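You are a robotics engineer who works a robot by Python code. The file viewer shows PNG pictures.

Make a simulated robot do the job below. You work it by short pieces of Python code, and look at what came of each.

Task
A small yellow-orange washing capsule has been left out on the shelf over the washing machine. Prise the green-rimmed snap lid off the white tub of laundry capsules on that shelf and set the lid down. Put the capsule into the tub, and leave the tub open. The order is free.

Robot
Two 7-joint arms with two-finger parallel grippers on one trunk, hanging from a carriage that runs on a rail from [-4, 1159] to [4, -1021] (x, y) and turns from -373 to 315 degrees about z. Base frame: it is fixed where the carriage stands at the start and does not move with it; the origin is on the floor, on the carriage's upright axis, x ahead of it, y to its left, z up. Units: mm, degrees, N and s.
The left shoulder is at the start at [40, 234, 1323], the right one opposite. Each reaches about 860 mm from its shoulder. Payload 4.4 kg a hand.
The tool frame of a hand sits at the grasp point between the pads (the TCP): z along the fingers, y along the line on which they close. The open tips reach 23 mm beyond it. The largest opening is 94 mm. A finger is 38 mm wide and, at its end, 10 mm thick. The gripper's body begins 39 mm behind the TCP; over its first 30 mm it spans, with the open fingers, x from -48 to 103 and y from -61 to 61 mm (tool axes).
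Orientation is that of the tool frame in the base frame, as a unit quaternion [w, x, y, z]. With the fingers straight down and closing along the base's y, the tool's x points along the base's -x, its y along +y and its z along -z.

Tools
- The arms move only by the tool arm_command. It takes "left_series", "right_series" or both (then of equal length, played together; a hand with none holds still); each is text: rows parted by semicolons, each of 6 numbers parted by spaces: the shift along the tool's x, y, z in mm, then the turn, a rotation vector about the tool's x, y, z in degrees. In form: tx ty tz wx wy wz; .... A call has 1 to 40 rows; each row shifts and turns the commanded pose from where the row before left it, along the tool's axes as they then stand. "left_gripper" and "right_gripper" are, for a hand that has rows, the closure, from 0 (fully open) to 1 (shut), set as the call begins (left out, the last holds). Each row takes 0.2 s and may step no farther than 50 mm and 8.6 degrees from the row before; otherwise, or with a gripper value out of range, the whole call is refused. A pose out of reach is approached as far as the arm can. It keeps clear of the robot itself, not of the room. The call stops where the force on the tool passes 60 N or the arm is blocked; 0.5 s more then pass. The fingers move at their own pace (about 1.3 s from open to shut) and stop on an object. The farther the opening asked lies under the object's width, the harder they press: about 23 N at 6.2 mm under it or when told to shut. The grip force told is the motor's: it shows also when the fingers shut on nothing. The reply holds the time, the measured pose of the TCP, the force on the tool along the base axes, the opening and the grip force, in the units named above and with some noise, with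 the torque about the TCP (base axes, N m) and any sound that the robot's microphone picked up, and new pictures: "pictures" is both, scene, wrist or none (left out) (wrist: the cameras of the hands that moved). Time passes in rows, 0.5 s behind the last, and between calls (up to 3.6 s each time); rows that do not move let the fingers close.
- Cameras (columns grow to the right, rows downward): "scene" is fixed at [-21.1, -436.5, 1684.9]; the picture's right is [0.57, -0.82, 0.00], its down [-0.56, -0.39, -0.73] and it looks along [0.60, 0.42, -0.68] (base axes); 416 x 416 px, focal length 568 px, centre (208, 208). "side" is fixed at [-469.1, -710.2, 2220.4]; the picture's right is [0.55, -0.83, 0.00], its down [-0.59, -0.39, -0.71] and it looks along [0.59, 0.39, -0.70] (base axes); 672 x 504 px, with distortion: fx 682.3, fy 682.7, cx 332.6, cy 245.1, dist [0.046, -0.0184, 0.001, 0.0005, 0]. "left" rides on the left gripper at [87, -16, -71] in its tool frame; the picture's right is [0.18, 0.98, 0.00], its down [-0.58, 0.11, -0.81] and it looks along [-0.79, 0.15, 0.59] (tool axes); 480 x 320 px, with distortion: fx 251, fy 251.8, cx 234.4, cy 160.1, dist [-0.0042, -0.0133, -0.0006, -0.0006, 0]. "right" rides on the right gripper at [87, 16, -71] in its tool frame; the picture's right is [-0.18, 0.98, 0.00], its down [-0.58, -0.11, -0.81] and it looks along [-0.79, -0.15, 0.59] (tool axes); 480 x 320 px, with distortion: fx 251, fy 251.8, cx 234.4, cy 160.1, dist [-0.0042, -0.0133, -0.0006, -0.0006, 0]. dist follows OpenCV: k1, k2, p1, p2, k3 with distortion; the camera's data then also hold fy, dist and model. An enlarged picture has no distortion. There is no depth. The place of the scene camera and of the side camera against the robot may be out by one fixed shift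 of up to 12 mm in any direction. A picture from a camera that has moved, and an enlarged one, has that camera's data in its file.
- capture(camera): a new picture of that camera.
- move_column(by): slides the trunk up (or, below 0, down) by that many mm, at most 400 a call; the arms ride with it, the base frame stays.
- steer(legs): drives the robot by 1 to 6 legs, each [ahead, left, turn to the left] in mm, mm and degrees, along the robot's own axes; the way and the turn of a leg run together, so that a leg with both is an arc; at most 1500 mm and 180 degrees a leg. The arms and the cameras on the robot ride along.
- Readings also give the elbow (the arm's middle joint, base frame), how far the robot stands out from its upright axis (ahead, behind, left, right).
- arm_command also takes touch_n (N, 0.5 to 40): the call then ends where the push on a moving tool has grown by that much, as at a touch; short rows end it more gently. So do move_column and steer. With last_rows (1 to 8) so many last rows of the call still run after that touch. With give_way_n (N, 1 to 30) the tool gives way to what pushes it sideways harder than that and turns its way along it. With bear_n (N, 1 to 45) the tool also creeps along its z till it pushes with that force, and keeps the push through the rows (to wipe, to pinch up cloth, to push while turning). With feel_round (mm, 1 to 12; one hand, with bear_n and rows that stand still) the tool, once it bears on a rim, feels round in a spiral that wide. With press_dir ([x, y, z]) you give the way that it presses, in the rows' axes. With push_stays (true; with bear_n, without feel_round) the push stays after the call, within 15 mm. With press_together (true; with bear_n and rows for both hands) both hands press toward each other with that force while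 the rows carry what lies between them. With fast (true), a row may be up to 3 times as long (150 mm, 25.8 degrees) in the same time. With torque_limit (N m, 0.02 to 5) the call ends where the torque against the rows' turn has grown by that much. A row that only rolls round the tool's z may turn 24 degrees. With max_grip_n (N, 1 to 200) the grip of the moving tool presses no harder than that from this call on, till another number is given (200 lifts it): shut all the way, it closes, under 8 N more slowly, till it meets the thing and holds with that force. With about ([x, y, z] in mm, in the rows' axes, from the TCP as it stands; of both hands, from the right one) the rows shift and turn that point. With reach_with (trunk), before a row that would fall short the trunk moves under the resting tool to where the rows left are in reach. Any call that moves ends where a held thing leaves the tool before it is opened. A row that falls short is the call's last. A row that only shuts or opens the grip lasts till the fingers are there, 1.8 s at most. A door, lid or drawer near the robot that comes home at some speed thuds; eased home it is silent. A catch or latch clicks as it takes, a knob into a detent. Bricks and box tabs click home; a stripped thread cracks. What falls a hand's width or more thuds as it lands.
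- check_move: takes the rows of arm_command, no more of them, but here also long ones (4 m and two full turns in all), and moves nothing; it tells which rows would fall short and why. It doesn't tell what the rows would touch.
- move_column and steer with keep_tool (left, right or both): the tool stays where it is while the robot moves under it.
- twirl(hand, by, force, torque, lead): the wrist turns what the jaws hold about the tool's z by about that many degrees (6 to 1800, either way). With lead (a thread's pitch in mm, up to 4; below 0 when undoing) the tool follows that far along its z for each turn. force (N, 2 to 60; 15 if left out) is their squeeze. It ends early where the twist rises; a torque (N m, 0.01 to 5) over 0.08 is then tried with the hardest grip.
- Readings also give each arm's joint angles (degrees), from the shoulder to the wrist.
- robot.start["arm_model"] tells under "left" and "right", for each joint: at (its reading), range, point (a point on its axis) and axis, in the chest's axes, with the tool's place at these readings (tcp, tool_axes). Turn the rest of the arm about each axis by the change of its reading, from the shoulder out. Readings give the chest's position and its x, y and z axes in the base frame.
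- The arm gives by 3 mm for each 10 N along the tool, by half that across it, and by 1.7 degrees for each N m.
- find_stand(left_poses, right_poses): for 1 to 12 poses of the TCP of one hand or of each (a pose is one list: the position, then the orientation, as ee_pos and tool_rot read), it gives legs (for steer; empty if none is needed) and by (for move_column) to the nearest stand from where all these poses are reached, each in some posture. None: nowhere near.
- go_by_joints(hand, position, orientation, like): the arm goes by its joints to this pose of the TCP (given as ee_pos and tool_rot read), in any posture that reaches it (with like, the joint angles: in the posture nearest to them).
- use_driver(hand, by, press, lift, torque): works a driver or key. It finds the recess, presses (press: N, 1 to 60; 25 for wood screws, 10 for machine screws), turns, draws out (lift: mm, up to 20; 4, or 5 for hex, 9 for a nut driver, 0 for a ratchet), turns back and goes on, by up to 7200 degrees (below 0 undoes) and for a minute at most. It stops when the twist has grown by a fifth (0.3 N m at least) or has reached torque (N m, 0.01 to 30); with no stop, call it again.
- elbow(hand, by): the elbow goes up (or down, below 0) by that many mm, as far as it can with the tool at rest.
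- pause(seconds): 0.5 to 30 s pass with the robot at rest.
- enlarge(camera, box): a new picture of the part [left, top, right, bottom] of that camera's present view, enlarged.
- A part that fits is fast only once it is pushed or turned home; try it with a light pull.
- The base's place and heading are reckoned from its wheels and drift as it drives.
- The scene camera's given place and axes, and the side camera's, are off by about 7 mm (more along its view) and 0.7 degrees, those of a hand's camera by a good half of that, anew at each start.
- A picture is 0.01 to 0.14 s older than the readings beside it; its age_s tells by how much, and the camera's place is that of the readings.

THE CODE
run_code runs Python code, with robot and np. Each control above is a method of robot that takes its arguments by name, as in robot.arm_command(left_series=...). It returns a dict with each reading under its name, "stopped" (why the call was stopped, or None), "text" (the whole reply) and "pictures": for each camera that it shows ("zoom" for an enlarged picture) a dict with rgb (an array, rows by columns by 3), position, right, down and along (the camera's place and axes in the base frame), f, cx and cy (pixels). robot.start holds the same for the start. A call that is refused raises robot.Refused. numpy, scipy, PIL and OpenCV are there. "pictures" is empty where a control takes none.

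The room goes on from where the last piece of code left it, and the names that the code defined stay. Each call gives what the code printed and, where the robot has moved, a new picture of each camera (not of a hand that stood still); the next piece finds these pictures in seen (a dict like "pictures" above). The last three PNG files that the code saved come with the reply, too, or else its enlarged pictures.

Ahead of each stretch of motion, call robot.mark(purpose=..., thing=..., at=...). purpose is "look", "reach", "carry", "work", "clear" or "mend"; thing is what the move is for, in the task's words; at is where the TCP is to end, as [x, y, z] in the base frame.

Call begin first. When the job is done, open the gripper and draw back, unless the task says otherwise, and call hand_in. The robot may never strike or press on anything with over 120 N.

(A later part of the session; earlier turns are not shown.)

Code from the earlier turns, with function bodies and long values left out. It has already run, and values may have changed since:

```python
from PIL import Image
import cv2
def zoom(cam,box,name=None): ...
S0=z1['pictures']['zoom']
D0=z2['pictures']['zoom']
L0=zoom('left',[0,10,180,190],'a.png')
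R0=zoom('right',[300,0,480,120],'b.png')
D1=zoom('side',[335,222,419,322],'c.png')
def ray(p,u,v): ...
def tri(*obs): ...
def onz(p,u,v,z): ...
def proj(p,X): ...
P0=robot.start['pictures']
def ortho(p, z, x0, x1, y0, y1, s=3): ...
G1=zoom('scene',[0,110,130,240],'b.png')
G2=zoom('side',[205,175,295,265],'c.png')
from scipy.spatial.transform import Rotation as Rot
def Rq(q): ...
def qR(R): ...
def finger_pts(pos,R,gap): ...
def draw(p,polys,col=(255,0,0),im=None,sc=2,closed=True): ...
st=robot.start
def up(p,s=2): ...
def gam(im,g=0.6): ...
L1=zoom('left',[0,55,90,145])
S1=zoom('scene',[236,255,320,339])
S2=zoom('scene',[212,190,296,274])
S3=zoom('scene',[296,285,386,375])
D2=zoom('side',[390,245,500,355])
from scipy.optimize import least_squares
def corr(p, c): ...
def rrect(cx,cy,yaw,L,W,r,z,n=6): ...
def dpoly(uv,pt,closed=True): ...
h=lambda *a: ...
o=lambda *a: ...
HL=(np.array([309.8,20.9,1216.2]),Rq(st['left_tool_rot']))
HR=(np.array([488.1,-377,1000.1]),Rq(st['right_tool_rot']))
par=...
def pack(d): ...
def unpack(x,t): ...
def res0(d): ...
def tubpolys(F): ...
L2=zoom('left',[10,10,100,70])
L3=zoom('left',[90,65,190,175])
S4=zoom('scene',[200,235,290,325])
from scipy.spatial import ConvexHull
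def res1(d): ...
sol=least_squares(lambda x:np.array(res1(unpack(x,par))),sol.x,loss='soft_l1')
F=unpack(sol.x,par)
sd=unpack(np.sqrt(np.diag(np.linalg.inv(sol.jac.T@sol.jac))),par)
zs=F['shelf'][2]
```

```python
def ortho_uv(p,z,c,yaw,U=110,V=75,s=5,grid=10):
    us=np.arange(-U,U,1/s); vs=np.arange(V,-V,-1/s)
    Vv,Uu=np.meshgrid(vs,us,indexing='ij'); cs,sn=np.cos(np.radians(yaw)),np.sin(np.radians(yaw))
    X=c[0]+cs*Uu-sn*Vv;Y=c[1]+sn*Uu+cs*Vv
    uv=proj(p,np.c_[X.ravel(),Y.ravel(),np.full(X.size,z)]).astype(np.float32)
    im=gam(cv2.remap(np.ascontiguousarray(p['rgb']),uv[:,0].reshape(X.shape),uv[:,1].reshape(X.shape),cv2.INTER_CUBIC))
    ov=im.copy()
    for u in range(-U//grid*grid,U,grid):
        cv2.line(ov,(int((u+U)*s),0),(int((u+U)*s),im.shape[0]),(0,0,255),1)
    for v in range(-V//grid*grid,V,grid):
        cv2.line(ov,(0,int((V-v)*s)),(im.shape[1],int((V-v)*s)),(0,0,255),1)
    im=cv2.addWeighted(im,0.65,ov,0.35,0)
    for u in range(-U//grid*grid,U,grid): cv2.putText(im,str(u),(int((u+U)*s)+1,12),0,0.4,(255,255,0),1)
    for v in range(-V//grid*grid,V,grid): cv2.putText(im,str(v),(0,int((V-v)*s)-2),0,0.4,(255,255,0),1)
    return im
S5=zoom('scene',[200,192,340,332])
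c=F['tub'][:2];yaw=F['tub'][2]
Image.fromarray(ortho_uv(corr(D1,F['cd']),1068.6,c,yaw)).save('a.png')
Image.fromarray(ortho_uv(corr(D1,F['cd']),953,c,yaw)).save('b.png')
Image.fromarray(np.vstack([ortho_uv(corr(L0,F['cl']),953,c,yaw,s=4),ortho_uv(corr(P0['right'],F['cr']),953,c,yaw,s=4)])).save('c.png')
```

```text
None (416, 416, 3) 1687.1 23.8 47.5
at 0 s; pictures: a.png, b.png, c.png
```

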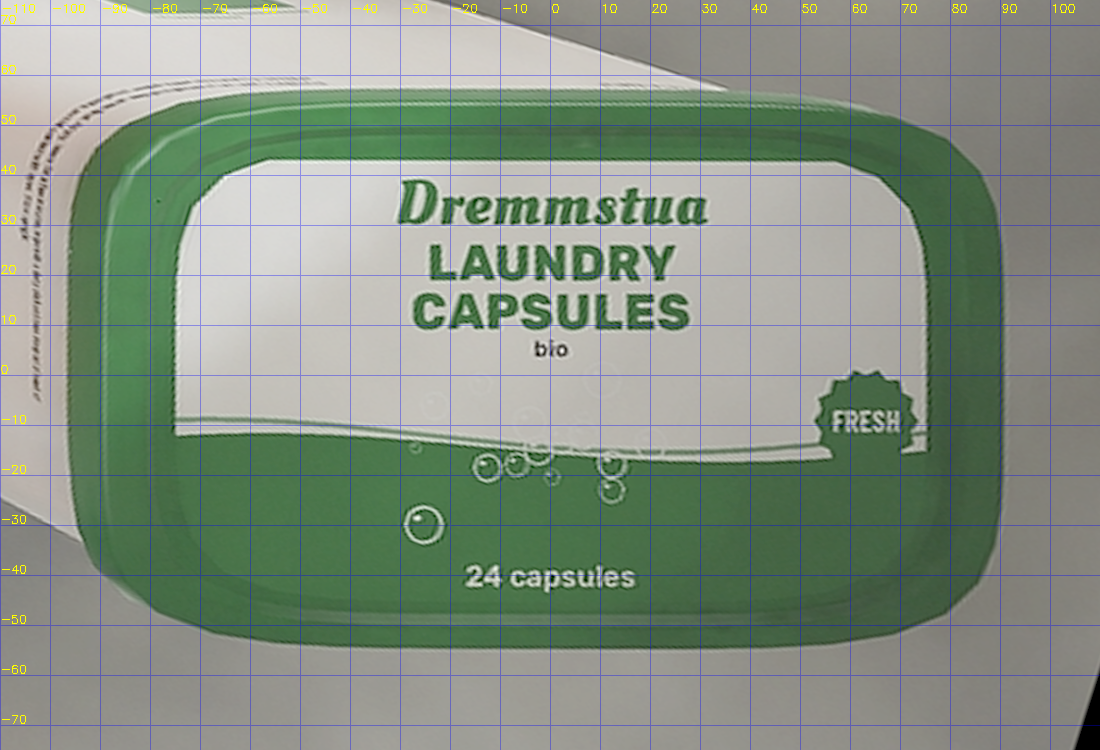

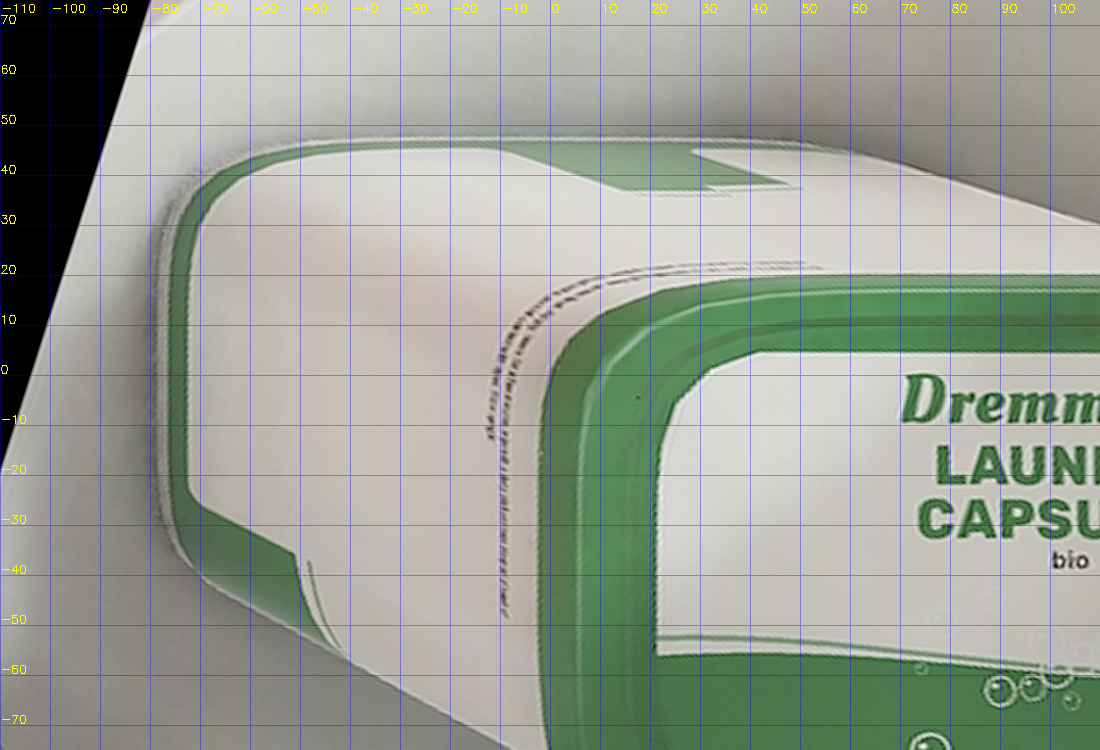

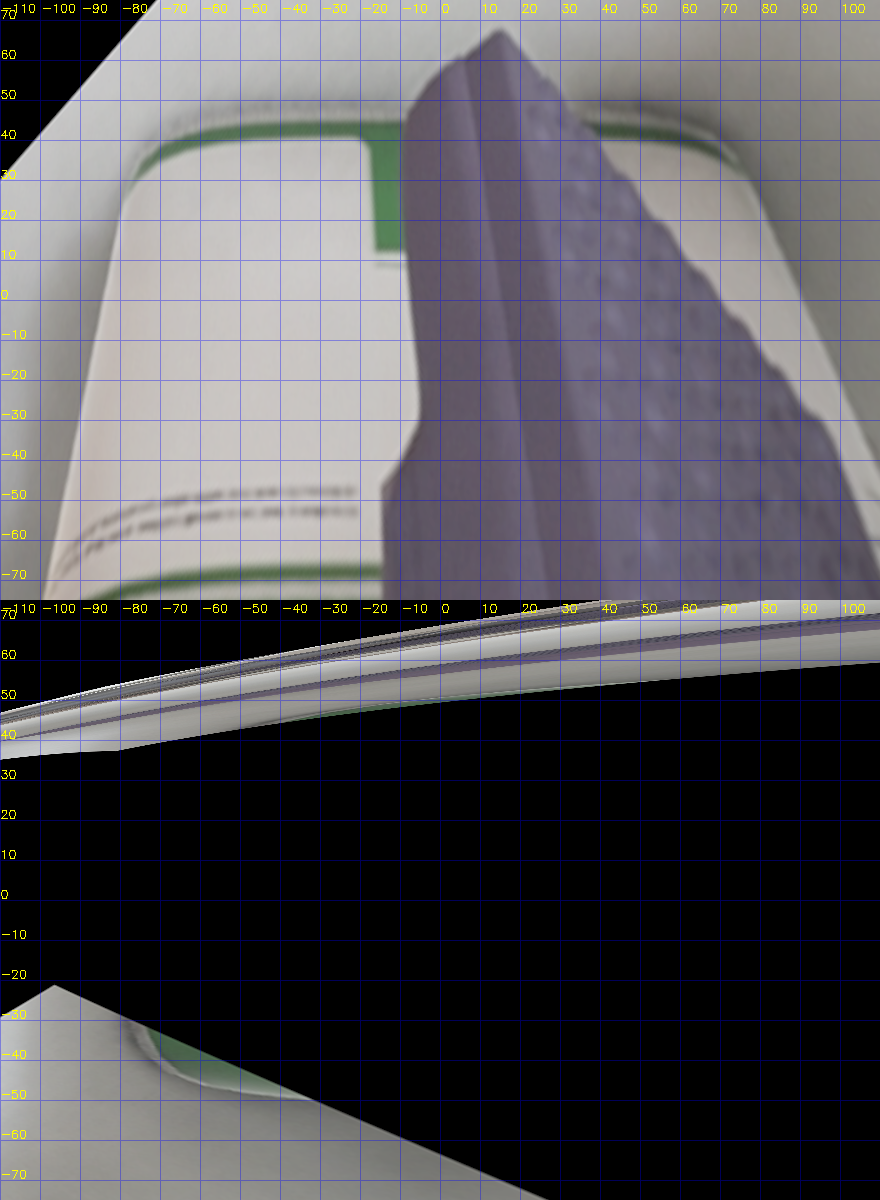

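```python
def sup(cx,cy,yaw,L,W,n,z,N=48):
    t=np.linspace(0,2*np.pi,N,endpoint=False)
    r=(np.abs(np.cos(t))**n+np.abs(np.sin(t))**n)**(-1/n)
    pts=np.c_[L/2*r*np.cos(t),W/2*r*np.sin(t)];c,s=np.cos(np.radians(yaw)),np.sin(np.radians(yaw))
    return np.c_[cx+c*pts[:,0]-s*pts[:,1],cy+s*pts[:,0]+c*pts[:,1],np.full(len(pts),z)]
import inspect
rrect_old=rrect
par2=dict(F); par2['n']=o(6.);par2['topw']=o(6.,4.);par2['t1']=o(445,-160,1045)
_cur={}
def rrect(cx,cy,yaw,L,W,r,z,n=6):
    d=_cur['d']
    if abs(L-(d['lid'][0]-2*d['topw'][0]))<1e-9: W=d['lid'][1]-2*d['topw'][1]
    return sup(cx,cy,yaw,L,W,d['n'][0],z)
def res2(d):
    _cur['d']=d
    r=res1(d); r[98]=0
    r.extend((proj(corr(L1,d['cl']),d['t1'])[0]-h(614,229))/1.2); r.extend((proj(corr(S4,d['cs']),d['t1'])[0]-h(350,327))/1.2)
    cx,cy,yaw=d['tub'];v=o(-np.sin(np.radians(yaw)),np.cos(np.radians(yaw)),0)
    for k in ('t1','g2'):
        f=(d[k][2]-d['shelf'][2]-1)/(d['lid'][3]-d['lid'][4]-d['shelf'][2]-1)
        w=d['bot'][1]/2*(1-f)+f*(d['lid'][1]/2-d['topw'][1])
        r.append(((d[k]-o(cx,cy,0))@v-w)/0.3)
    r.append((d['lid'][2]-29)); r.append(d['bot'][2]-27)
    return r
sol=least_squares(lambda x:np.array(res2(unpack(x,par2))),pack(par2),loss='soft_l1')
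F=unpack(sol.x,par2); sd=unpack(np.sqrt(np.diag(np.linalg.inv(sol.jac.T@sol.jac))),par2)
for k in F: print(k,F[k],sd[k])
print(sol.cost,len(sol.fun),np.where(abs(sol.fun)>2.5)[0],sol.fun[abs(sol.fun)>2.5])
_cur['d']=F
ims=[]
for z in (962,972):
    ims.append(np.hstack([ortho(corr(p,F[k]),z,405,485,-350,-270,5) for p,k in ((S3,'cs'),(D2,'cd'),(R0,'cr'))]))
Image.fromarray(np.vstack(ims)).save('a.png')
```

```text
cs [-6.52  9.07 -8.25  0.24  0.11 -0.17] [2.27 2.01 1.24 0.15 0.17 0.07]
cd [-4.97  6.17 -0.76 -0.05 -0.27 -0.02] [4.21 3.84 2.12 0.15 0.16 0.07]
cl [ 1.41  1.12  3.42 -0.02 -0.15  0.28] [0.41 0.56 0.99 0.13 0.17 0.11]
cr [ 1.74 -1.06 -8.55  0.13  0.25  0.  ] [0.62 0.72 1.08 0.31 0.29 0.21]
sh [-8.45  0.31 -2.4 ] [4.69 3.74 4.08]
scr [ 26.75  39.17  21.48 -48.5 ] [0.64 0.27 0.29 0.74]
bub [ 510.08 -208.02 1067.7 ] [1.16 0.59 1.32]
lc [ 465.14 -235.47 1067.59] [1.07 0.52 1.28]
g1 [ 471.88 -245.19  986.27] [6.16 2.56 8.34]
g2 [ 452.97 -152.77  991.48] [1.04 0.63 1.37]
shelf [ 402.6  -432.48  951.06    0.43] [1.51 1.41 1.44 0.23]
upz [1373.25] [2.37]
tub [ 502.67 -169.34   51.15] [1.07 0.6  0.2 ]
lid [ 181.81  110.16   29.   1068.26    7.29] [0.74 0.44 1.   1.28 0.46]
bot [158.2  96.2  27. ] [0.62 0.56 1.  ]
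topw [6.53 4.17] [0.41 0.44]
n [5.14] [0.1]
t1 [ 447.88 -157.02 1039.6 ] [1.01 0.59 1.28]
30.732936878379377 227 [ 95 180] [-2.54 -2.93]
at 0 s; pictures: a.png
```

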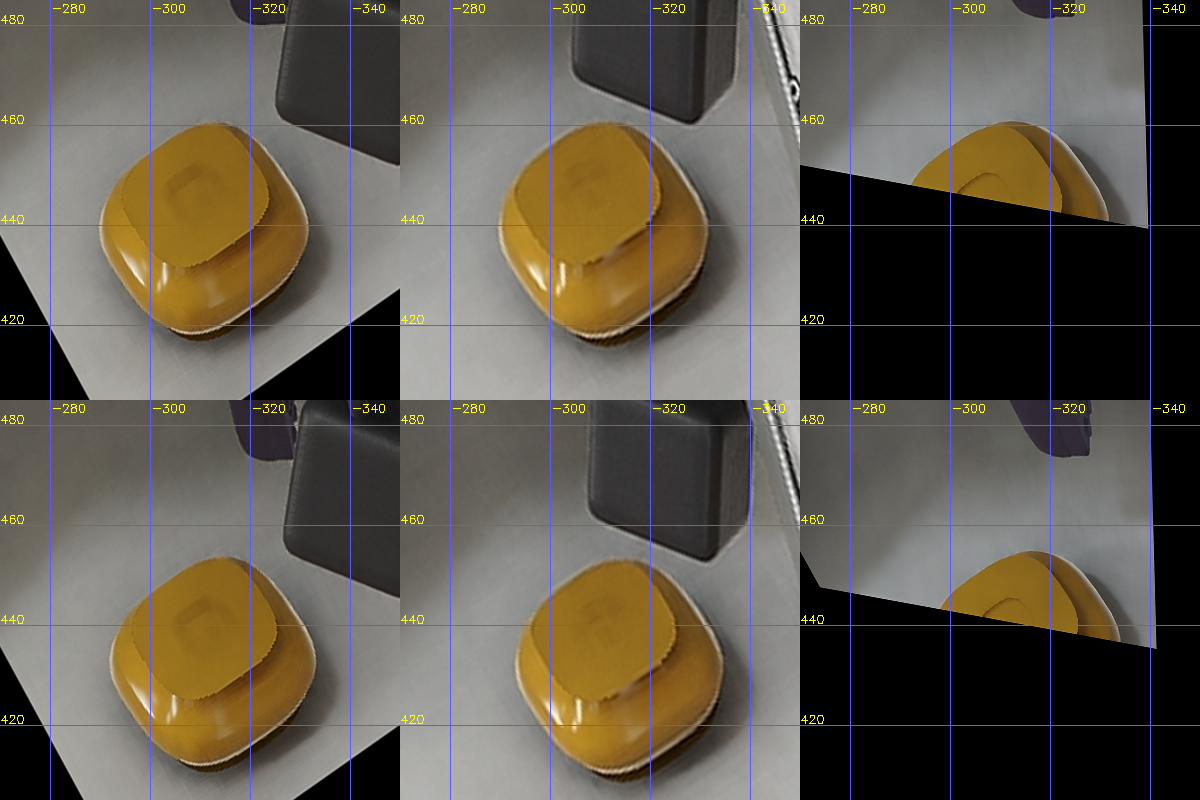

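```python
from scipy.spatial.transform import Slerp
from scipy.interpolate import CubicSpline, PchipInterpolator
TC=o(*F['tub'][:2],0); YAW=F['tub'][2]; ZS=F['shelf'][2]
U=o(np.cos(np.radians(YAW)),np.sin(np.radians(YAW)),0); V=o(-U[1],U[0],0); Z=o(0,0,1)
def uvz(u,v,z): return TC+u*U+v*V+z*Z
def touv(P): P=np.array(P)-TC; return np.stack([P@U,P@V,P@Z],-1)
def frame(z,y):
    z=z/np.linalg.norm(z); y=y-z*(y@z); y/=np.linalg.norm(y); return np.c_[np.cross(y,z),y,z]
last=dict(robot.start)
def pose(hand): return np.array(last[hand+'_ee_pos'],float),Rq(last[hand+'_tool_rot'])
def path(way,n,ts=None,ease=True):
    P=np.array([w[0] for w in way]); Rs=Rot.from_matrix(np.array([w[1] for w in way]))
    if ts is None:
        d=np.linalg.norm(np.diff(P,axis=0),axis=1)+np.degrees((Rs[:-1].inv()*Rs[1:]).magnitude())*2+1e-6
        ts=np.r_[0,np.cumsum(d)]/d.sum()
    s=np.linspace(0,1,n+1)
    if ease: s=0.45*s+0.55*(3*s*s-2*s**3)
    s=np.clip(s,0,1); ts=np.array(ts,float); ts[-1]=1
    return list(zip(PchipInterpolator(ts,P)(s),Slerp(ts,Rs)(s).as_matrix()))
def rows(ps):
    out=[]
    for (p0,R0_),(p1,R1) in zip(ps[:-1],ps[1:]):
        out.append(np.r_[R0_.T@(p1-p0),np.degrees(Rot.from_matrix(R0_.T@R1).as_rotvec())])
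    out=np.array(out); assert np.linalg.norm(out[:,:3],axis=1).max()<50 and np.linalg.norm(out[:,3:],axis=1).max()<8.6,(np.linalg.norm(out[:,:3],axis=1).max(),np.linalg.norm(out[:,3:],axis=1).max())
    return '; '.join(' '.join(f'{x:.3f}' for x in r) for r in out)
def cmd(**k):
    r=robot.arm_command(**k); last.update(r); print(r['text']); return r
pit=np.radians(20)
RH=frame(U*np.cos(pit)-Z*np.sin(pit),V); pH=uvz(-90,0,1002); pHpre=pH-45*RH[:,2]
phi=np.radians(25); Nn=-np.sin(phi)*U+np.cos(phi)*V
lidp=sup(*F['tub'],*F['lid'][:2],F['n'][0],1064.5,720); bodyp=sup(*F['tub'],*(F['lid'][:2]-2*F['topw']),F['n'][0],1060,720)
hs=lidp@Nn; print('overhang',hs.max()-(bodyp@Nn).max()); seg=lidp[hs>hs.max()-5]; Tn=np.cross(Z,-Nn)
print(touv(lidp[hs.argmax()]),(seg-lidp[hs.argmax()])[[0,-1]]@Tn)
corner=lidp[hs.argmax()]
RLa=frame(-Nn,Z); RLb=frame(-Nn,-Z); pL=corner+Nn*18; pLpre=pL+Nn*45
print(pH,pHpre,pL,pLpre)
pr,Rr=pose('right'); pl,Rl=pose('left')
def mid(Ra,Rb,t): return Slerp([0,1],Rot.from_matrix([Ra,Rb]))(t).as_matrix()
psR=path([(pr,Rr),((pr+pHpre)/2+o(-8,0,22),mid(Rr,RH,.5)),(pHpre,RH)],24)
print(robot.check_move(right_series=rows(psR)))
for RL in (RLa,RLb):
    psL=path([(pl,Rl),(pLpre,RL)],24)
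    print(robot.check_move(left_series=rows(psL)))
```

```text
overhang 5.734551645451575
[ -76.46   49.68 1064.5 ] [ 21.5  -14.46]
[ 446.22 -239.43 1002.  ] [ 419.7  -272.36 1017.39] [ 398.54 -193.41 1064.5 ] [ 354.85 -182.64 1064.5 ]
{'stopped': None, 'text': 'every row is in reach', 'every row is in reach': '', 'pictures': {}}
{'stopped': None, 'text': 'left hand would fall short: row 17, 18, 19, 20, 21, 23 (row 17: joint 2, 6 at its end (1 is at the shoulder); short by 7.0 mm and 3.0 degrees; another posture of the arm reaches the last pose; with reach_with the robot looks for a place from which the rows are in reach)', 'left hand would fall short': 'row 17, 18, 19, 20, 21, 23 (row 17: joint 2, 6 at its end (1 is at the shoulder); short by 7.0 mm and 3.0 degrees; another posture of the arm reaches the last pose; with reach_with the robot looks for a place from which the rows are in reach)', 'pictures': {}}
{'stopped': None, 'text': 'every row is in reach', 'every row is in reach': '', 'pictures': {}}
at 0 s; pictures: scene, side
```

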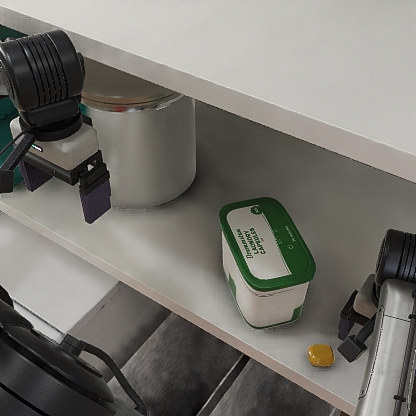

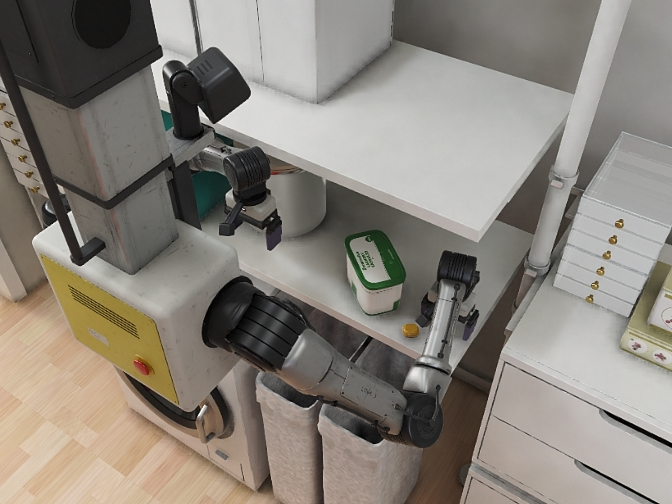

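```python
RL=RLb; pH=uvz(-90,0,1000); pHpre=pH-45*RH[:,2]
def Rz(a): return Rot.from_euler('z',a,degrees=True).as_matrix()
psR=path([(pr,Rr),((pr+pHpre)/2+o(-8,0,22),mid(Rr,RH,.5)),(pHpre,RH)],20)
psL=path([(pl,Rl),(pLpre,RL)],20)
a=psR+path([(pHpre,RH),(pH,RH)],3)[1:]+[(pH,RH)]*15
b=psL+path([(pLpre,RL),(pL,RL)],3)[1:]+path([(pL,RL),(pL+o(0,0,40),RL),(o(370,-30,1080),Rz(14)@RL),(o(378,-15,956),Rz(20)@RL)],15)[1:]
print(robot.check_move(right_series=rows(a),left_series=rows(b))['text'])
def box(x,y,z,st=6):
    g=np.meshgrid(*[np.linspace(a,b,max(2,int((b-a)/st)+1)) for a,b in (x,y,z)],indexing='ij'); return np.stack(g,-1).reshape(-1,3)
def handpts(hand,gap):
    s=1 if hand=='right' else -1
    return np.vstack([box((-19,19),(gap/2,gap/2+10),(0,23)),box((-19,19),(-gap/2-10,-gap/2),(0,23)),box((-21,21),(gap/2,gap/2+14),(-50,0)),box((-21,21),(-gap/2-14,-gap/2),(-50,0)),
      box((-30,30),(-50,50),(-100,-39)),box((-48,-30),(-20,20),(-100,-45)),box((-38,38),(-38,38),(-200,-100),10),box((80,115),(s*18-17,s*18+17),(-97,-61))])
from scipy.spatial import cKDTree
hp=handpts('right',94); hl=handpts('left',26)
cap=o(440,-311,961)
for (p,R),(p2,R2) in list(zip(a,b))[:25]:
    W=hp@R.T+p; W2=hl@R2.T+p2
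    dsh=np.linalg.norm(np.maximum(np.c_[402.6-W[:,0],W[:,2]-951,929-W[:,2]],0),axis=1).min()
    dc=np.linalg.norm(np.maximum(np.c_[np.linalg.norm(W[:,:2]-cap[:2],axis=1)-21,W[:,2]-971],0),axis=1).min()
    print(round(dsh),round(dc),round(cKDTree(W).query(W2)[0].min()),end=' | ')
T1=zoom('side',[150,90,340,260],'a.png')
```

```text
every row is in reach
26 11 333 | 27 11 327 | 29 13 321 | 31 16 314 | 33 20 307 | 35 24 296 | 37 28 278 | 39 31 256 | 40 34 234 | 41 36 211 | 41 38 188 | 41 38 167 | 41 32 147 | 41 28 128 | 41 24 111 | 41 23 93 | 41 22 74 | 40 21 57 | 40 21 43 | 39 22 32 | 38 22 23 | 30 20 14 | 18 19 11 | 10 14 9 | 10 14 21 | a.png (506, 672, 3) 2034.2 596.2 461.2
at 0 s; pictures: scene, side, a.png
```

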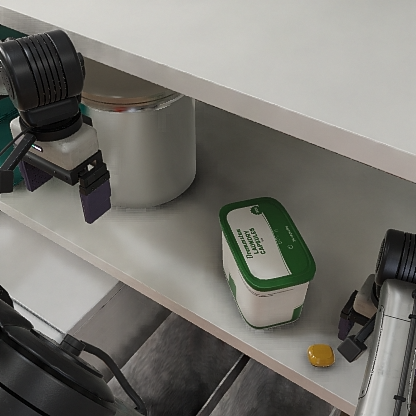

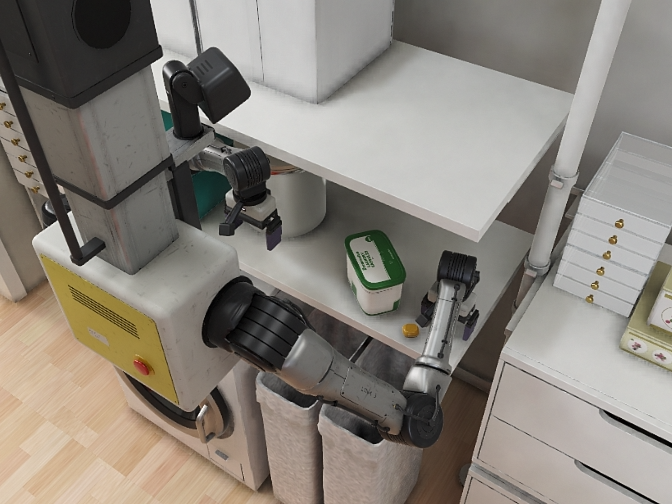

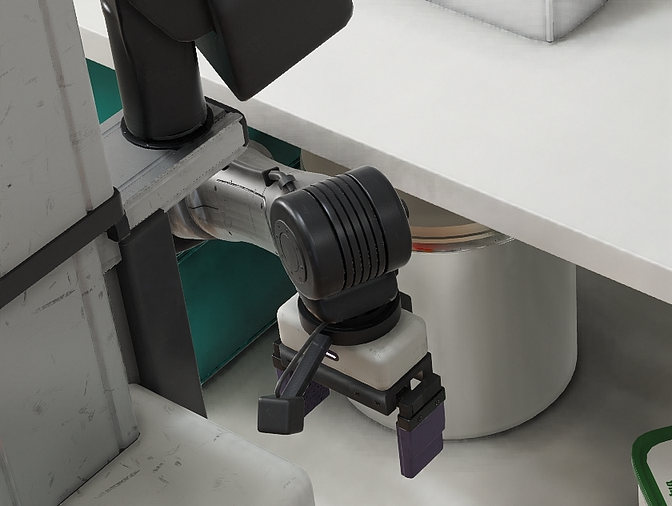

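```python
AM=robot.start['arm_model']
def fk(hand,q,chest=o(0,0,1322.9)):
    m=AM[hand]; R=np.eye(3); t=np.zeros(3); pts=[];axs=[]
    for i in range(7):
        p=np.array(m['point'][i]);a=np.array(m['axis'][i])
        pts.append(R@p+t+chest);axs.append(R@a)
        Ri=Rot.from_rotvec(a*np.radians(q[i]-m['at'][i])).as_matrix()
        t=t+R@(p-Ri@p);R=R@Ri
    return R@np.array(m['tcp'])+t+chest,R@np.array(m['tool_axes']).T,np.array(pts),np.array(axs)
def simik(hand,ps,q=None):
    q=np.array(last[hand+'_joint angles'],float) if q is None else q.copy(); rg=np.array(AM[hand]['range']);out=[]
    for p,R in ps:
        for _ in range(40):
            pp,RR,pts,axs=fk(hand,q,np.array(last['chest position']))
            e=np.r_[(p-pp)/300,Rot.from_matrix(R@RR.T).as_rotvec()]
            J=np.vstack([np.cross(axs,pp-pts).T/300,axs.T])
            q=np.clip(q+np.degrees(J.T@np.linalg.solve(J@J.T+1e-3*np.eye(6),e)),rg[:,0],rg[:,1])
        out.append((q.copy(),pts[3],pts[5],np.linalg.norm(e)))
    return out
for hand,ps in (('left',b),('right',a[:24])):
    for r in simik(hand,ps)[::3]: print(r[0].round(0),r[1].round(0),r[2].round(0),round(r[3],3))
    print()
print(onz(corr(T1,F['cd']),203,388,ZS),onz(corr(T1,F['cd']),283,325,ZS))
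print([onz(corr(T1,F['cd']),u,v,ZS) for u,v in [(350,400),(395,432),(480,437),(540,412),(574,370)]])
```

```text
[  75.   15.  -66.  131.   93. -115.  114.] [ 401.  303. 1242.] [ 309.   20. 1379.] 0.0
[  73.   15.  -67.  134.   81. -110.  118.] [ 397.  300. 1226.] [ 296.   20. 1361.] 0.0
[  69.   14.  -72.  137.   61. -105.  126.] [ 390.  293. 1199.] [ 273.   15. 1326.] 0.0
[  64.   11.  -81.  137.   33. -101.  136.] [ 377.  277. 1162.] [ 245.   -2. 1272.] 0.0
[ 58.   7. -91. 132.   2. -98. 147.] [ 357.  251. 1122.] [ 220.  -34. 1206.] 0.0
[ 52.   2. -98. 122. -22. -97. 159.] [ 333.  218. 1088.] [ 204.  -78. 1139.] 0.0
[  48.   -3. -101.  110.  -39.  -98.  170.] [ 311.  184. 1067.] [ 198. -122. 1087.] 0.0
[ 41.  -5. -97. 102. -48. -93. 172.] [ 282.  171. 1042.] [ 210. -147. 1065.] 0.0
[ 42.  -5. -92. 100. -47. -88. 170.] [ 286.  167. 1047.] [ 241. -155. 1083.] 0.0
[ 42.  -5. -90. 104. -47. -92. 166.] [ 289.  172. 1048.] [ 236. -146. 1103.] 0.0
[  39.    7.  -92.  118.  -52. -100.  165.] [ 278.  251. 1032.] [ 216.  -65. 1093.] 0.0
[  37.   13.  -93.  121.  -56. -104.  167.] [ 260.  291. 1023.] [ 208.  -29. 1068.] 0.0
[ 22.  14. -84. 110. -67. -92. 172.] [182. 296. 980.] [213. -29. 995.] 0.007

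[  23.   34.  -10.  101.   40. -115.   16.] [ 189. -441. 1046.] [ 488. -377. 1162.] 0.0
[  19.   35.   -7.  107.   42. -111.   14.] [ 169. -445. 1040.] [ 461. -376. 1170.] 0.0
[  13.   35.   -3.  114.   45. -103.    9.] [ 140. -449. 1030.] [ 424. -377. 1176.] 0.0
[  6.  34.   3. 120.  49. -93.   1.] [ 103. -446. 1018.] [ 385. -380. 1169.] 0.0
[ -2.  32.   7. 123.  55. -80. -12.] [  63. -434. 1005.] [ 354. -385. 1147.] 0.0
[ -7.  29.  10. 123.  65. -69. -28.] [  31. -419.  995.] [ 334. -389. 1116.] 0.0
[-10.  26.  10. 121.  75. -63. -44.] [  13. -405.  989.] [ 326. -391. 1086.] 0.0
[ -9.  24.   9. 118.  78. -61. -52.] [  16. -392.  982.] [ 332. -381. 1066.] 0.0

[460.7 354.2 951.1] [568.9 349.8 951.1]
[array([522.5, 231.8, 951.1]), array([511.9, 171.9, 951.1]), array([548.7, 104.7, 951.1]), array([605. ,  78.5, 951.1]), array([668.7,  84.6, 951.1])]
at 0 s; pictures: none, as the robot has not moved
```

```python
robot.mark(purpose="reach",thing="white tub and its green-rimmed snap lid",at=pLpre.tolist())
r=cmd(right_series=rows(psR),left_series=rows(psL),left_gripper=0.72,right_gripper=0.0)
```

```text
time_s: 4.5
left_ee_pos: [355.3, -182.9, 1061.8]
left_tool_rot: [-0.438, 0.436, -0.556, 0.556]
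left_contact_force: [1.5, 0.2, 0.5]
left_moment: [0.01, 0.01, 0.02]
left_finger_gap: 26.1
left_finger_force: 0.2
left_joint angles: [27.2, -4.2, -86.5, 103.1, -59.4, -81.5, 162.8]
left_elbow: [212.3, 177.5, 994.1]
right_ee_pos: [419.0, -272.9, 1015.6]
right_tool_rot: [0.516, -0.352, 0.741, 0.246]
right_contact_force: [-0.2, 0.5, -0.2]
right_moment: [0.05, 0.02, 0.0]
right_finger_gap: 93.8
right_finger_force: 0.2
right_joint angles: [-12.1, 36.2, 2.9, 119.3, 84.2, -48.6, -49.4]
right_elbow: [5.5, -456.6, 1023.6]
left joints allow a turn about the tool's z of: [360.0, -20.0]
right joints allow a turn about the tool's z of: [230.0, -120.0]
trunk travel left (down, up): [-460.0, 310.0]
robot x, y, heading: [-3.4, 4.1, -0.2]
stands out: [482.0, 94.0, 296.0, 534.0]
chest position: [0.3, -0.4, 1322.8]
chest axes: [[1.0, 0.0, 0.0], [0.0, 1.0, -0.0001], [0.0, 0.0001, 1.0]]
at 4 s; pictures: scene, right, left, side
```

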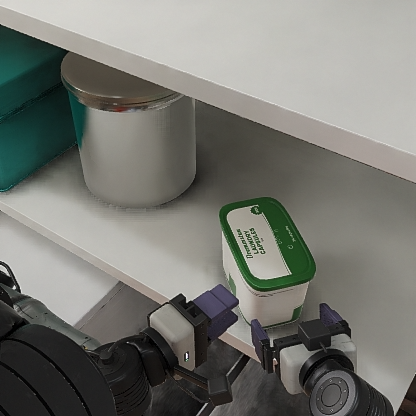

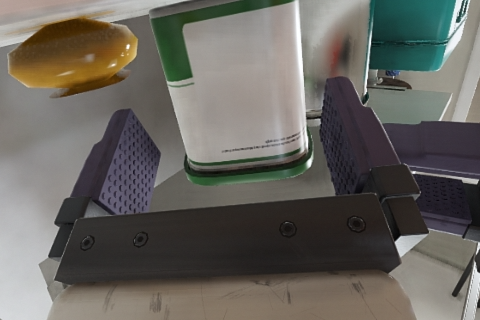

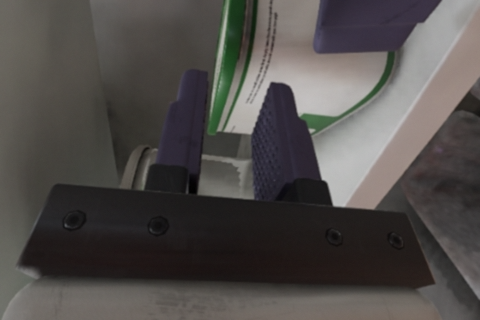

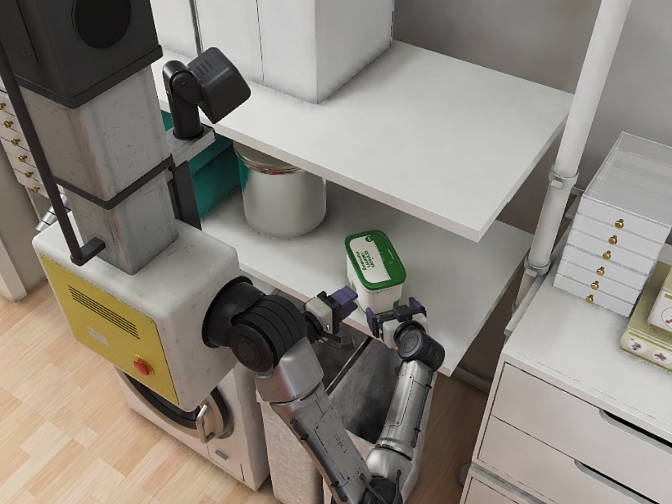

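```python
def tubp(F):
    cx,cy,yaw=F['tub'];L,W,rr,zt,hh=F['lid'];n=F['n'][0]
    return [sup(cx,cy,yaw,L-1,W-1,n,zt),sup(cx,cy,yaw,L,W,n,zt-hh),sup(cx,cy,yaw,*F['bot'][:2],n,F['shelf'][2]+1),sup(cx,cy,yaw,*(F['lid'][:2]-2*F['topw']),n,zt-hh)]
P1=dict(seen)
R2=zoom('right',[100,0,385,190]); L4=zoom('left',[190,0,410,147]); R3=zoom('right',[175,115,325,215])
Image.fromarray(gam(draw(corr(R2,F['cr']),tubp(F),sc=3))).save('a.png')
Image.fromarray(gam(draw(corr(L4,F['cl']),tubp(F),sc=3))).save('b.png')
Image.fromarray(gam(up(R3,3),0.5)).save('c.png')
for k in ('left','right'):
    p=P1[k]; print(p['position'],p['along'])
print(R2['position'],L4['position'])
for hand,s in (('left',-1),('right',1)):
    p,R=pose(hand); print(p+R@o(87,16*s,-71))
```

```text
None (320, 480, 3) 418.6 225.7 269.4
None (320, 480, 3) 539.5 95.9 348.0
None (320, 480, 3) 801.9 189.8 144.1
[ 266.6 -249.5 1078.5] [ 0.76  0.63 -0.14]
[ 345.9 -338.1  959.4] [0.64 0.55 0.54]
[ 345.9 -338.1  959.4] [ 266.6 -249.5 1078.5]
[ 265.72 -250.69 1077.48]
[ 345.48 -337.8   958.59]
at 4 s; pictures: a.png, b.png, c.png
```

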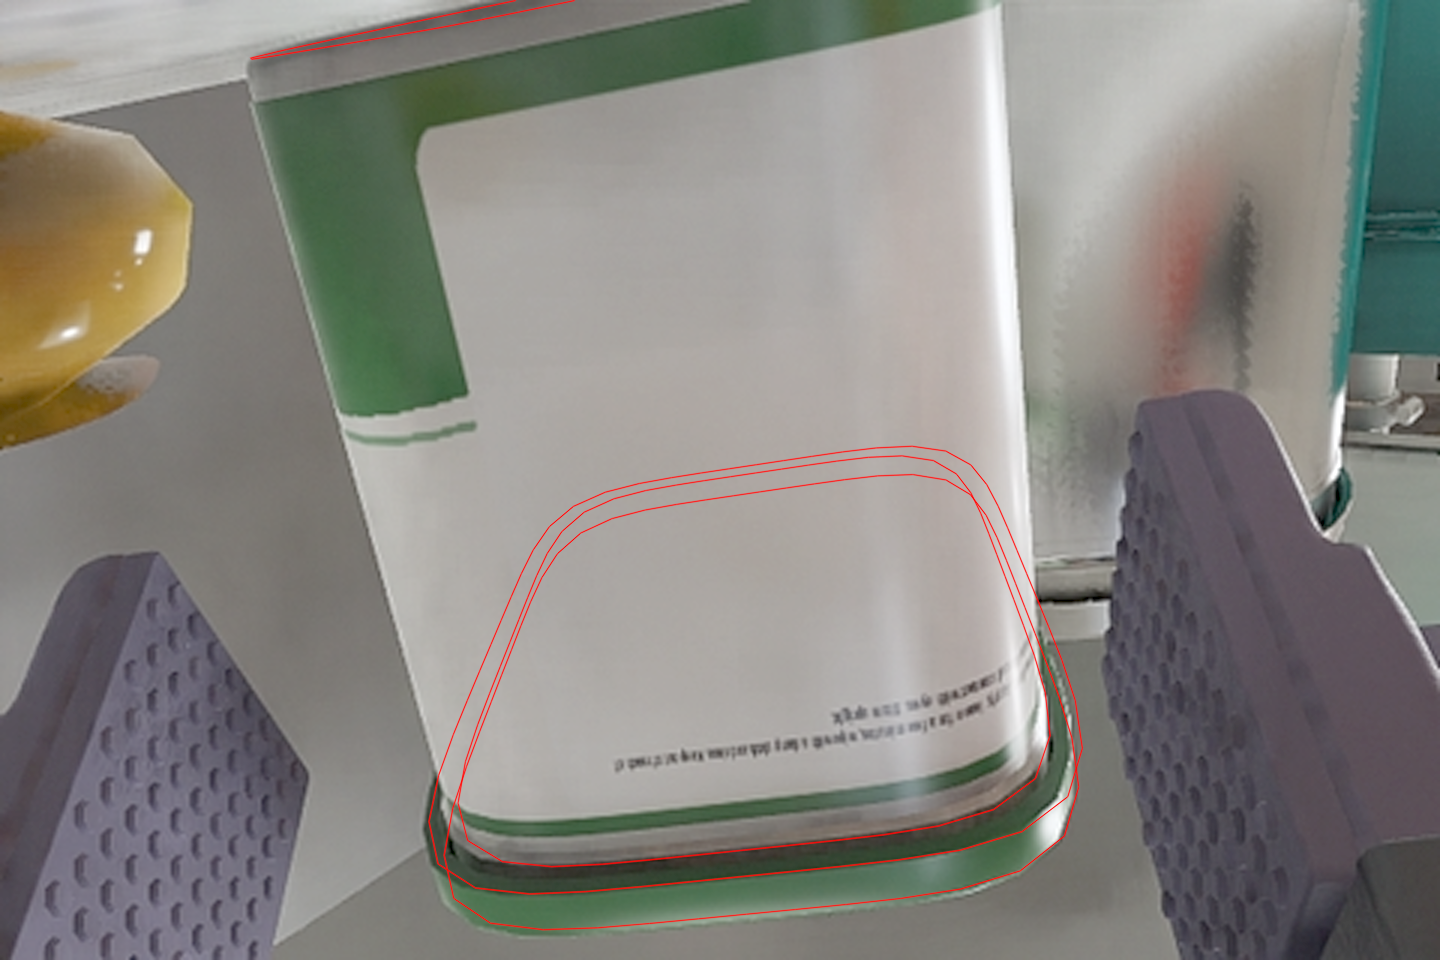

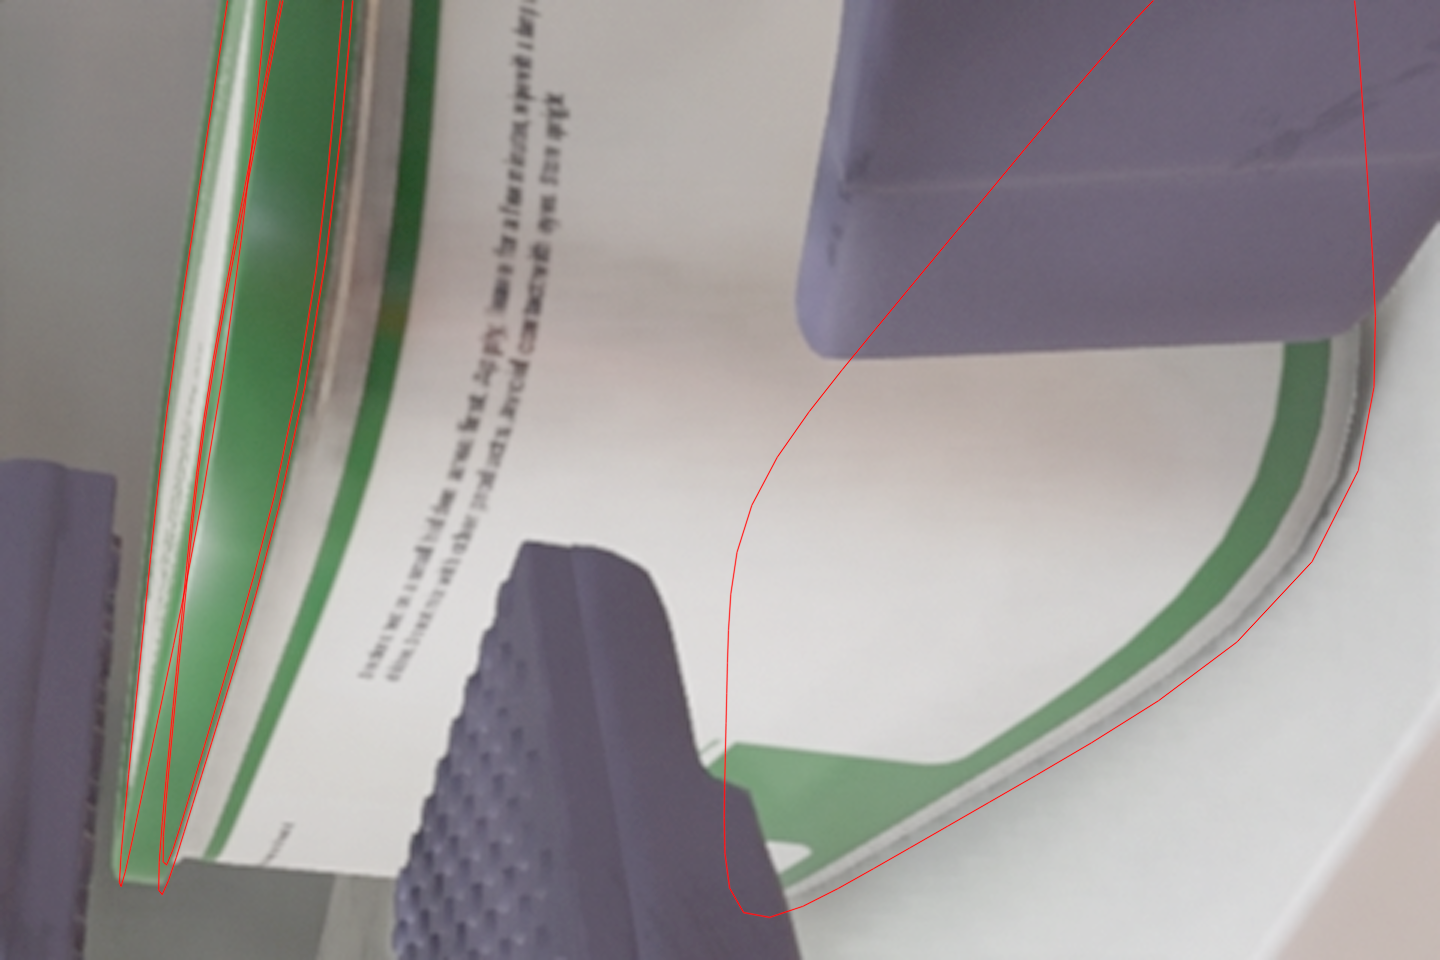

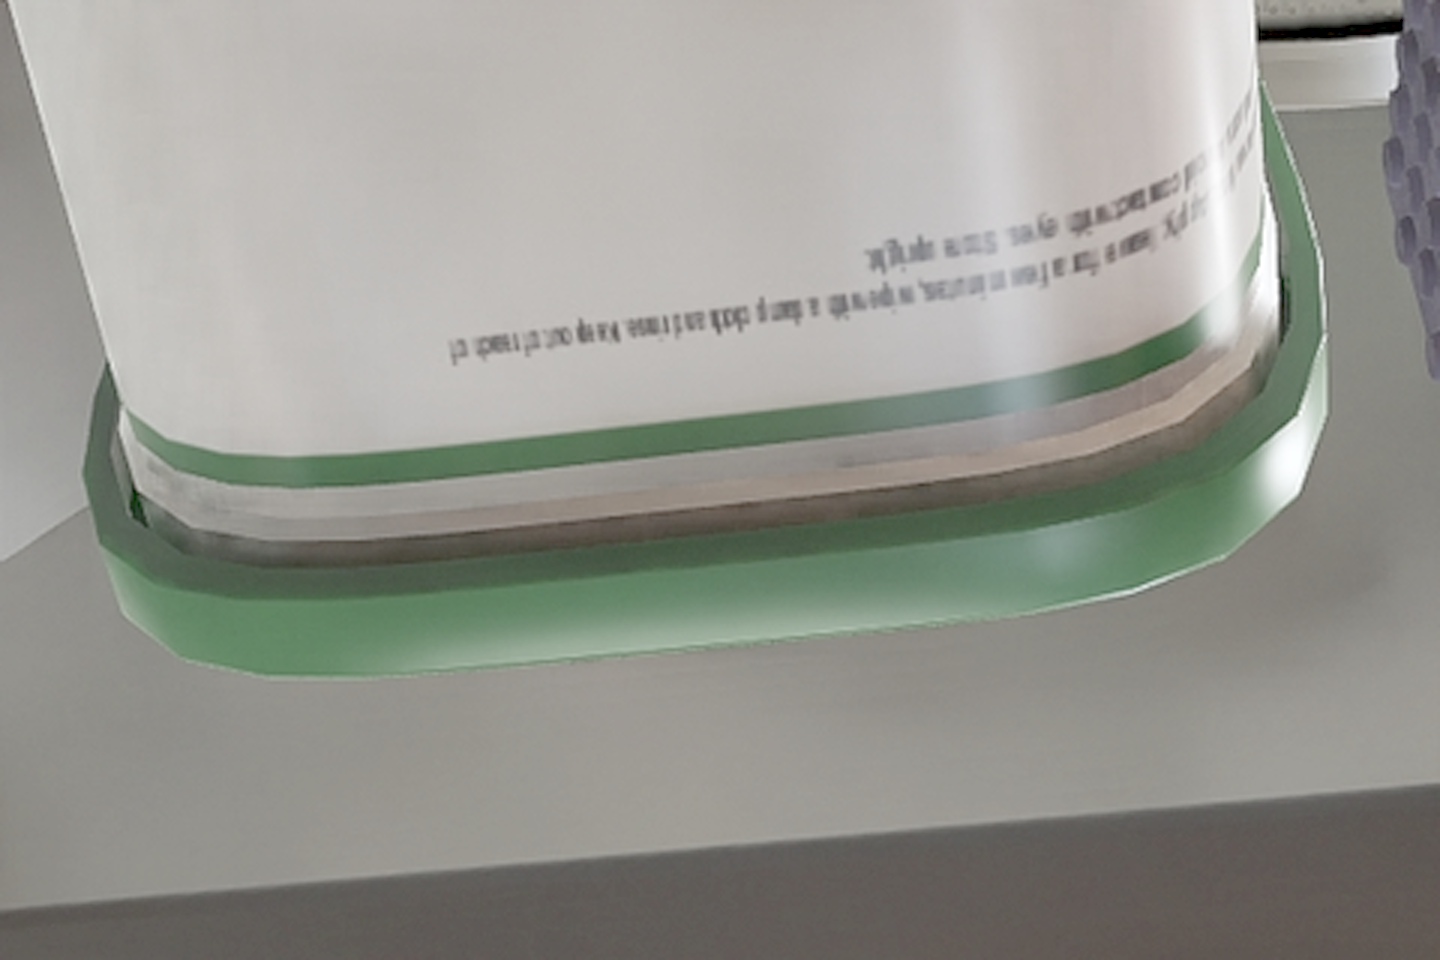

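```python
t3=lambda *a:(np.array(a,float)+0.5)/3-0.5
par3=dict(F); par3['nl']=np.zeros(6); par3['nr']=np.zeros(6); par3['t2']=o(435,-220,1040); par3['t3']=o(455,-240,1043)
def res3(d):
    r=res2(d)
    cL=lambda p:corr(p,d['cl']+d['nl']); cR=lambda p:corr(p,d['cr']+d['nr'])
    top,sk,bot,bt=tubp(d)
    def ct(p,P,uvs,s=1.,hull=False):
        q=proj(p,P)
        if hull: q=q[ConvexHull(q).vertices]
        r.extend([dpoly(q,u)/s for u in uvs])
    def pt(p,X,uv,s=1.): r.extend((proj(p,X)[0]-uv)/s)
    body=np.vstack([bot,bt]); lid=np.vstack([top,sk])
    ct(cR(R2),body,[t3(252,100),t3(337,413),t3(436,768),t3(1001,10),t3(1022,350),t3(1037,600)],1,True)
    ct(cR(R3),lid,[t3(104,368),t3(83,470),t3(98,540),t3(124,612),t3(186,659),t3(280,678),t3(700,650),t3(1030,611),t3(1135,593),t3(1226,558),t3(1303,495),t3(1328,400),t3(1322,250),t3(1295,155)],1.5,True)
    ct(cR(R3),sk,[t3(260,598),t3(600,569),t3(1000,527),t3(1220,472),t3(1300,412),t3(160,580)],1.5)
    ct(cL(L4),lid,[t3(220,5),t3(150,480),t3(113,860),t3(135,881),t3(352,5),t3(340,150),t3(305,400),t3(260,570),t3(200,770)],1,True)
    ct(cL(L4),body,[t3(200,858),t3(385,877),t3(1362,340),t3(1345,460),t3(1280,570),t3(1150,692),t3(900,840)],1.5,True)
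    pt(cL(L4),d['g2'],t3(736,743)); pt(cL(L4),d['t1'],t3(394,682),1.5); pt(cR(R2),d['g1'],t3(469,394))
    pt(cL(L4),d['t2'],t3(555,95),1.5); pt(cR(R3),d['t2'],t3(866,258),1.5); pt(corr(S1,d['cs']),d['t2'],h(367,399),1.5)
    pt(cR(R3),d['t3'],t3(451,352),1.5); pt(corr(S1,d['cs']),d['t3'],h(572,337),1.5); pt(corr(D2,d['cd']),d['t3'],h(190,403),1.5)
    for k in ('nl','nr'): r.extend(d[k][:3]/0.8); r.extend(d[k][3:]/0.2)
    return r
sol=least_squares(lambda x:np.array(res3(unpack(x,par3))),pack(par3),loss='soft_l1')
F3=unpack(sol.x,par3); sd=unpack(np.sqrt(np.diag(np.linalg.inv(sol.jac.T@sol.jac))),par3)
for k in F3: print(k,F3[k],sd[k])
print(sol.cost,len(sol.fun),np.where(abs(sol.fun)>2.5)[0],sol.fun[abs(sol.fun)>2.5])
print(touv(pose('right')[0]),touv(pHpre),touv(o(*F3['tub'][:2],0)))
print(np.degrees(Rot.from_matrix(RH.T@pose('right')[1]).as_rotvec()),np.degrees(Rot.from_matrix(RL.T@pose('left')[1]).as_rotvec()))
```

```text
cs [-7.16  9.74 -8.03  0.3   0.17 -0.16] [2.07 1.87 1.16 0.14 0.15 0.07]
cd [-5.94  7.65 -0.6   0.01 -0.23 -0.01] [3.91 3.67 2.04 0.14 0.15 0.07]
cl [ 1.45  0.85  3.2  -0.15 -0.15  0.32] [0.35 0.5  0.76 0.11 0.11 0.1 ]
cr [ 2.02 -0.68 -8.15  0.4   0.15  0.08] [0.51 0.77 0.7  0.37 0.21 0.16]
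sh [-9.56  0.48 -3.07] [4.58 3.65 4.1 ]
scr [ 26.58  39.21  21.51 -48.4 ] [0.55 0.26 0.29 0.56]
bub [ 510.34 -208.13 1067.81] [0.79 0.45 0.83]
lc [ 465.36 -235.56 1067.63] [0.72 0.42 0.79]
g1 [ 469.46 -246.39  990.06] [0.69 0.46 0.72]
g2 [ 453.44 -152.8   991.52] [0.67 0.46 0.81]
shelf [ 402.92 -432.25  950.95    0.39] [1.29 1.28 0.84 0.22]
upz [1372.7] [2.29]
tub [ 503.13 -169.36   51.11] [0.65 0.42 0.17]
lid [ 181.07  109.77   29.   1068.59    8.37] [0.62 0.33 1.   0.71 0.24]
bot [158.14  95.97  27.  ] [0.56 0.45 1.  ]
topw [6.03 3.99] [0.36 0.31]
n [5.18] [0.09]
t1 [ 448.3  -157.11 1039.5 ] [0.66 0.45 0.76]
nl [ 0.09  0.35 -0.68 -0.08  0.16 -0.04] [0.62 0.68 0.75 0.17 0.14 0.15]
nr [ 0.51 -0.36  0.37  0.12  0.03  0.03] [0.66 0.73 0.72 0.22 0.17 0.17]
t2 [ 437.65 -223.62 1039.93] [0.65 0.45 0.7 ]
t3 [ 461.87 -243.51 1043.57] [0.66 0.45 0.72]
40.240137925927115 299 [ 95 180] [-2.51 -3.08]
[-133.14    0.21 1015.6 ] [-132.29    0.   1015.39] [ 0.26 -0.37  0.  ]
[0.24 0.26 0.17] [ 0.1  -0.18  0.13]
at 4 s; pictures: none, as the robot has not moved
```

```python
F=F3
cRt=corr(P1['right'],F['cr']+F['nr'])
print('capsule top',tri((cRt,89,86),(corr(S3,F['cs']),*h(241,613))))
p,R=pose('right'); tgt=uvz(-87.5,-0.4,1000)
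robot.mark(purpose="reach",thing="white tub of laundry capsules",at=tgt.tolist())
r=cmd(right_series=rows(path([(p,R),(tgt,RH)],9)),touch_n=3)
print(touv(pose('right')[0]))
```

```text
capsule top (array([ 440.2, -311.4,  971.4]), [0.7, 0.7])
time_s: 7.0
left_ee_pos: [355.3, -182.5, 1061.7]
left_tool_rot: [0.437, -0.435, 0.557, -0.557]
left_contact_force: [0.4, 0.9, 0.2]
left_moment: [0.02, 0.0, 0.05]
left_finger_gap: 26.1
left_finger_force: 0.2
left_joint angles: [27.2, -4.2, -86.6, 103.2, -59.3, -81.5, 162.7]
left_elbow: [212.3, 177.5, 994.1]
right_ee_pos: [446.8, -236.9, 1000.5]
right_tool_rot: [0.519, -0.355, 0.737, 0.249]
right_contact_force: [-0.1, 0.1, 0.3]
right_moment: [-0.01, 0.0, -0.01]
right_finger_gap: 93.8
right_finger_force: 0.2
right_joint angles: [-5.7, 32.4, -3.9, 115.3, 79.0, -47.6, -48.2]
right_elbow: [37.2, -434.4, 1003.9]
right joints allow a turn about the tool's z of: [230.0, -130.0]
trunk travel left (down, up): [-460.0, 310.0]
robot x, y, heading: [-3.4, 4.1, -0.2]
stands out: [510.0, 94.0, 296.0, 510.0]
chest position: [0.3, -0.3, 1322.8]
chest axes: [[1.0, 0.0, 0.0], [0.0, 1.0, 0.0], [0.0, 0.0, 1.0]]
[ -87.67    1.14 1000.5 ]
at 7 s; pictures: scene, right, side
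```

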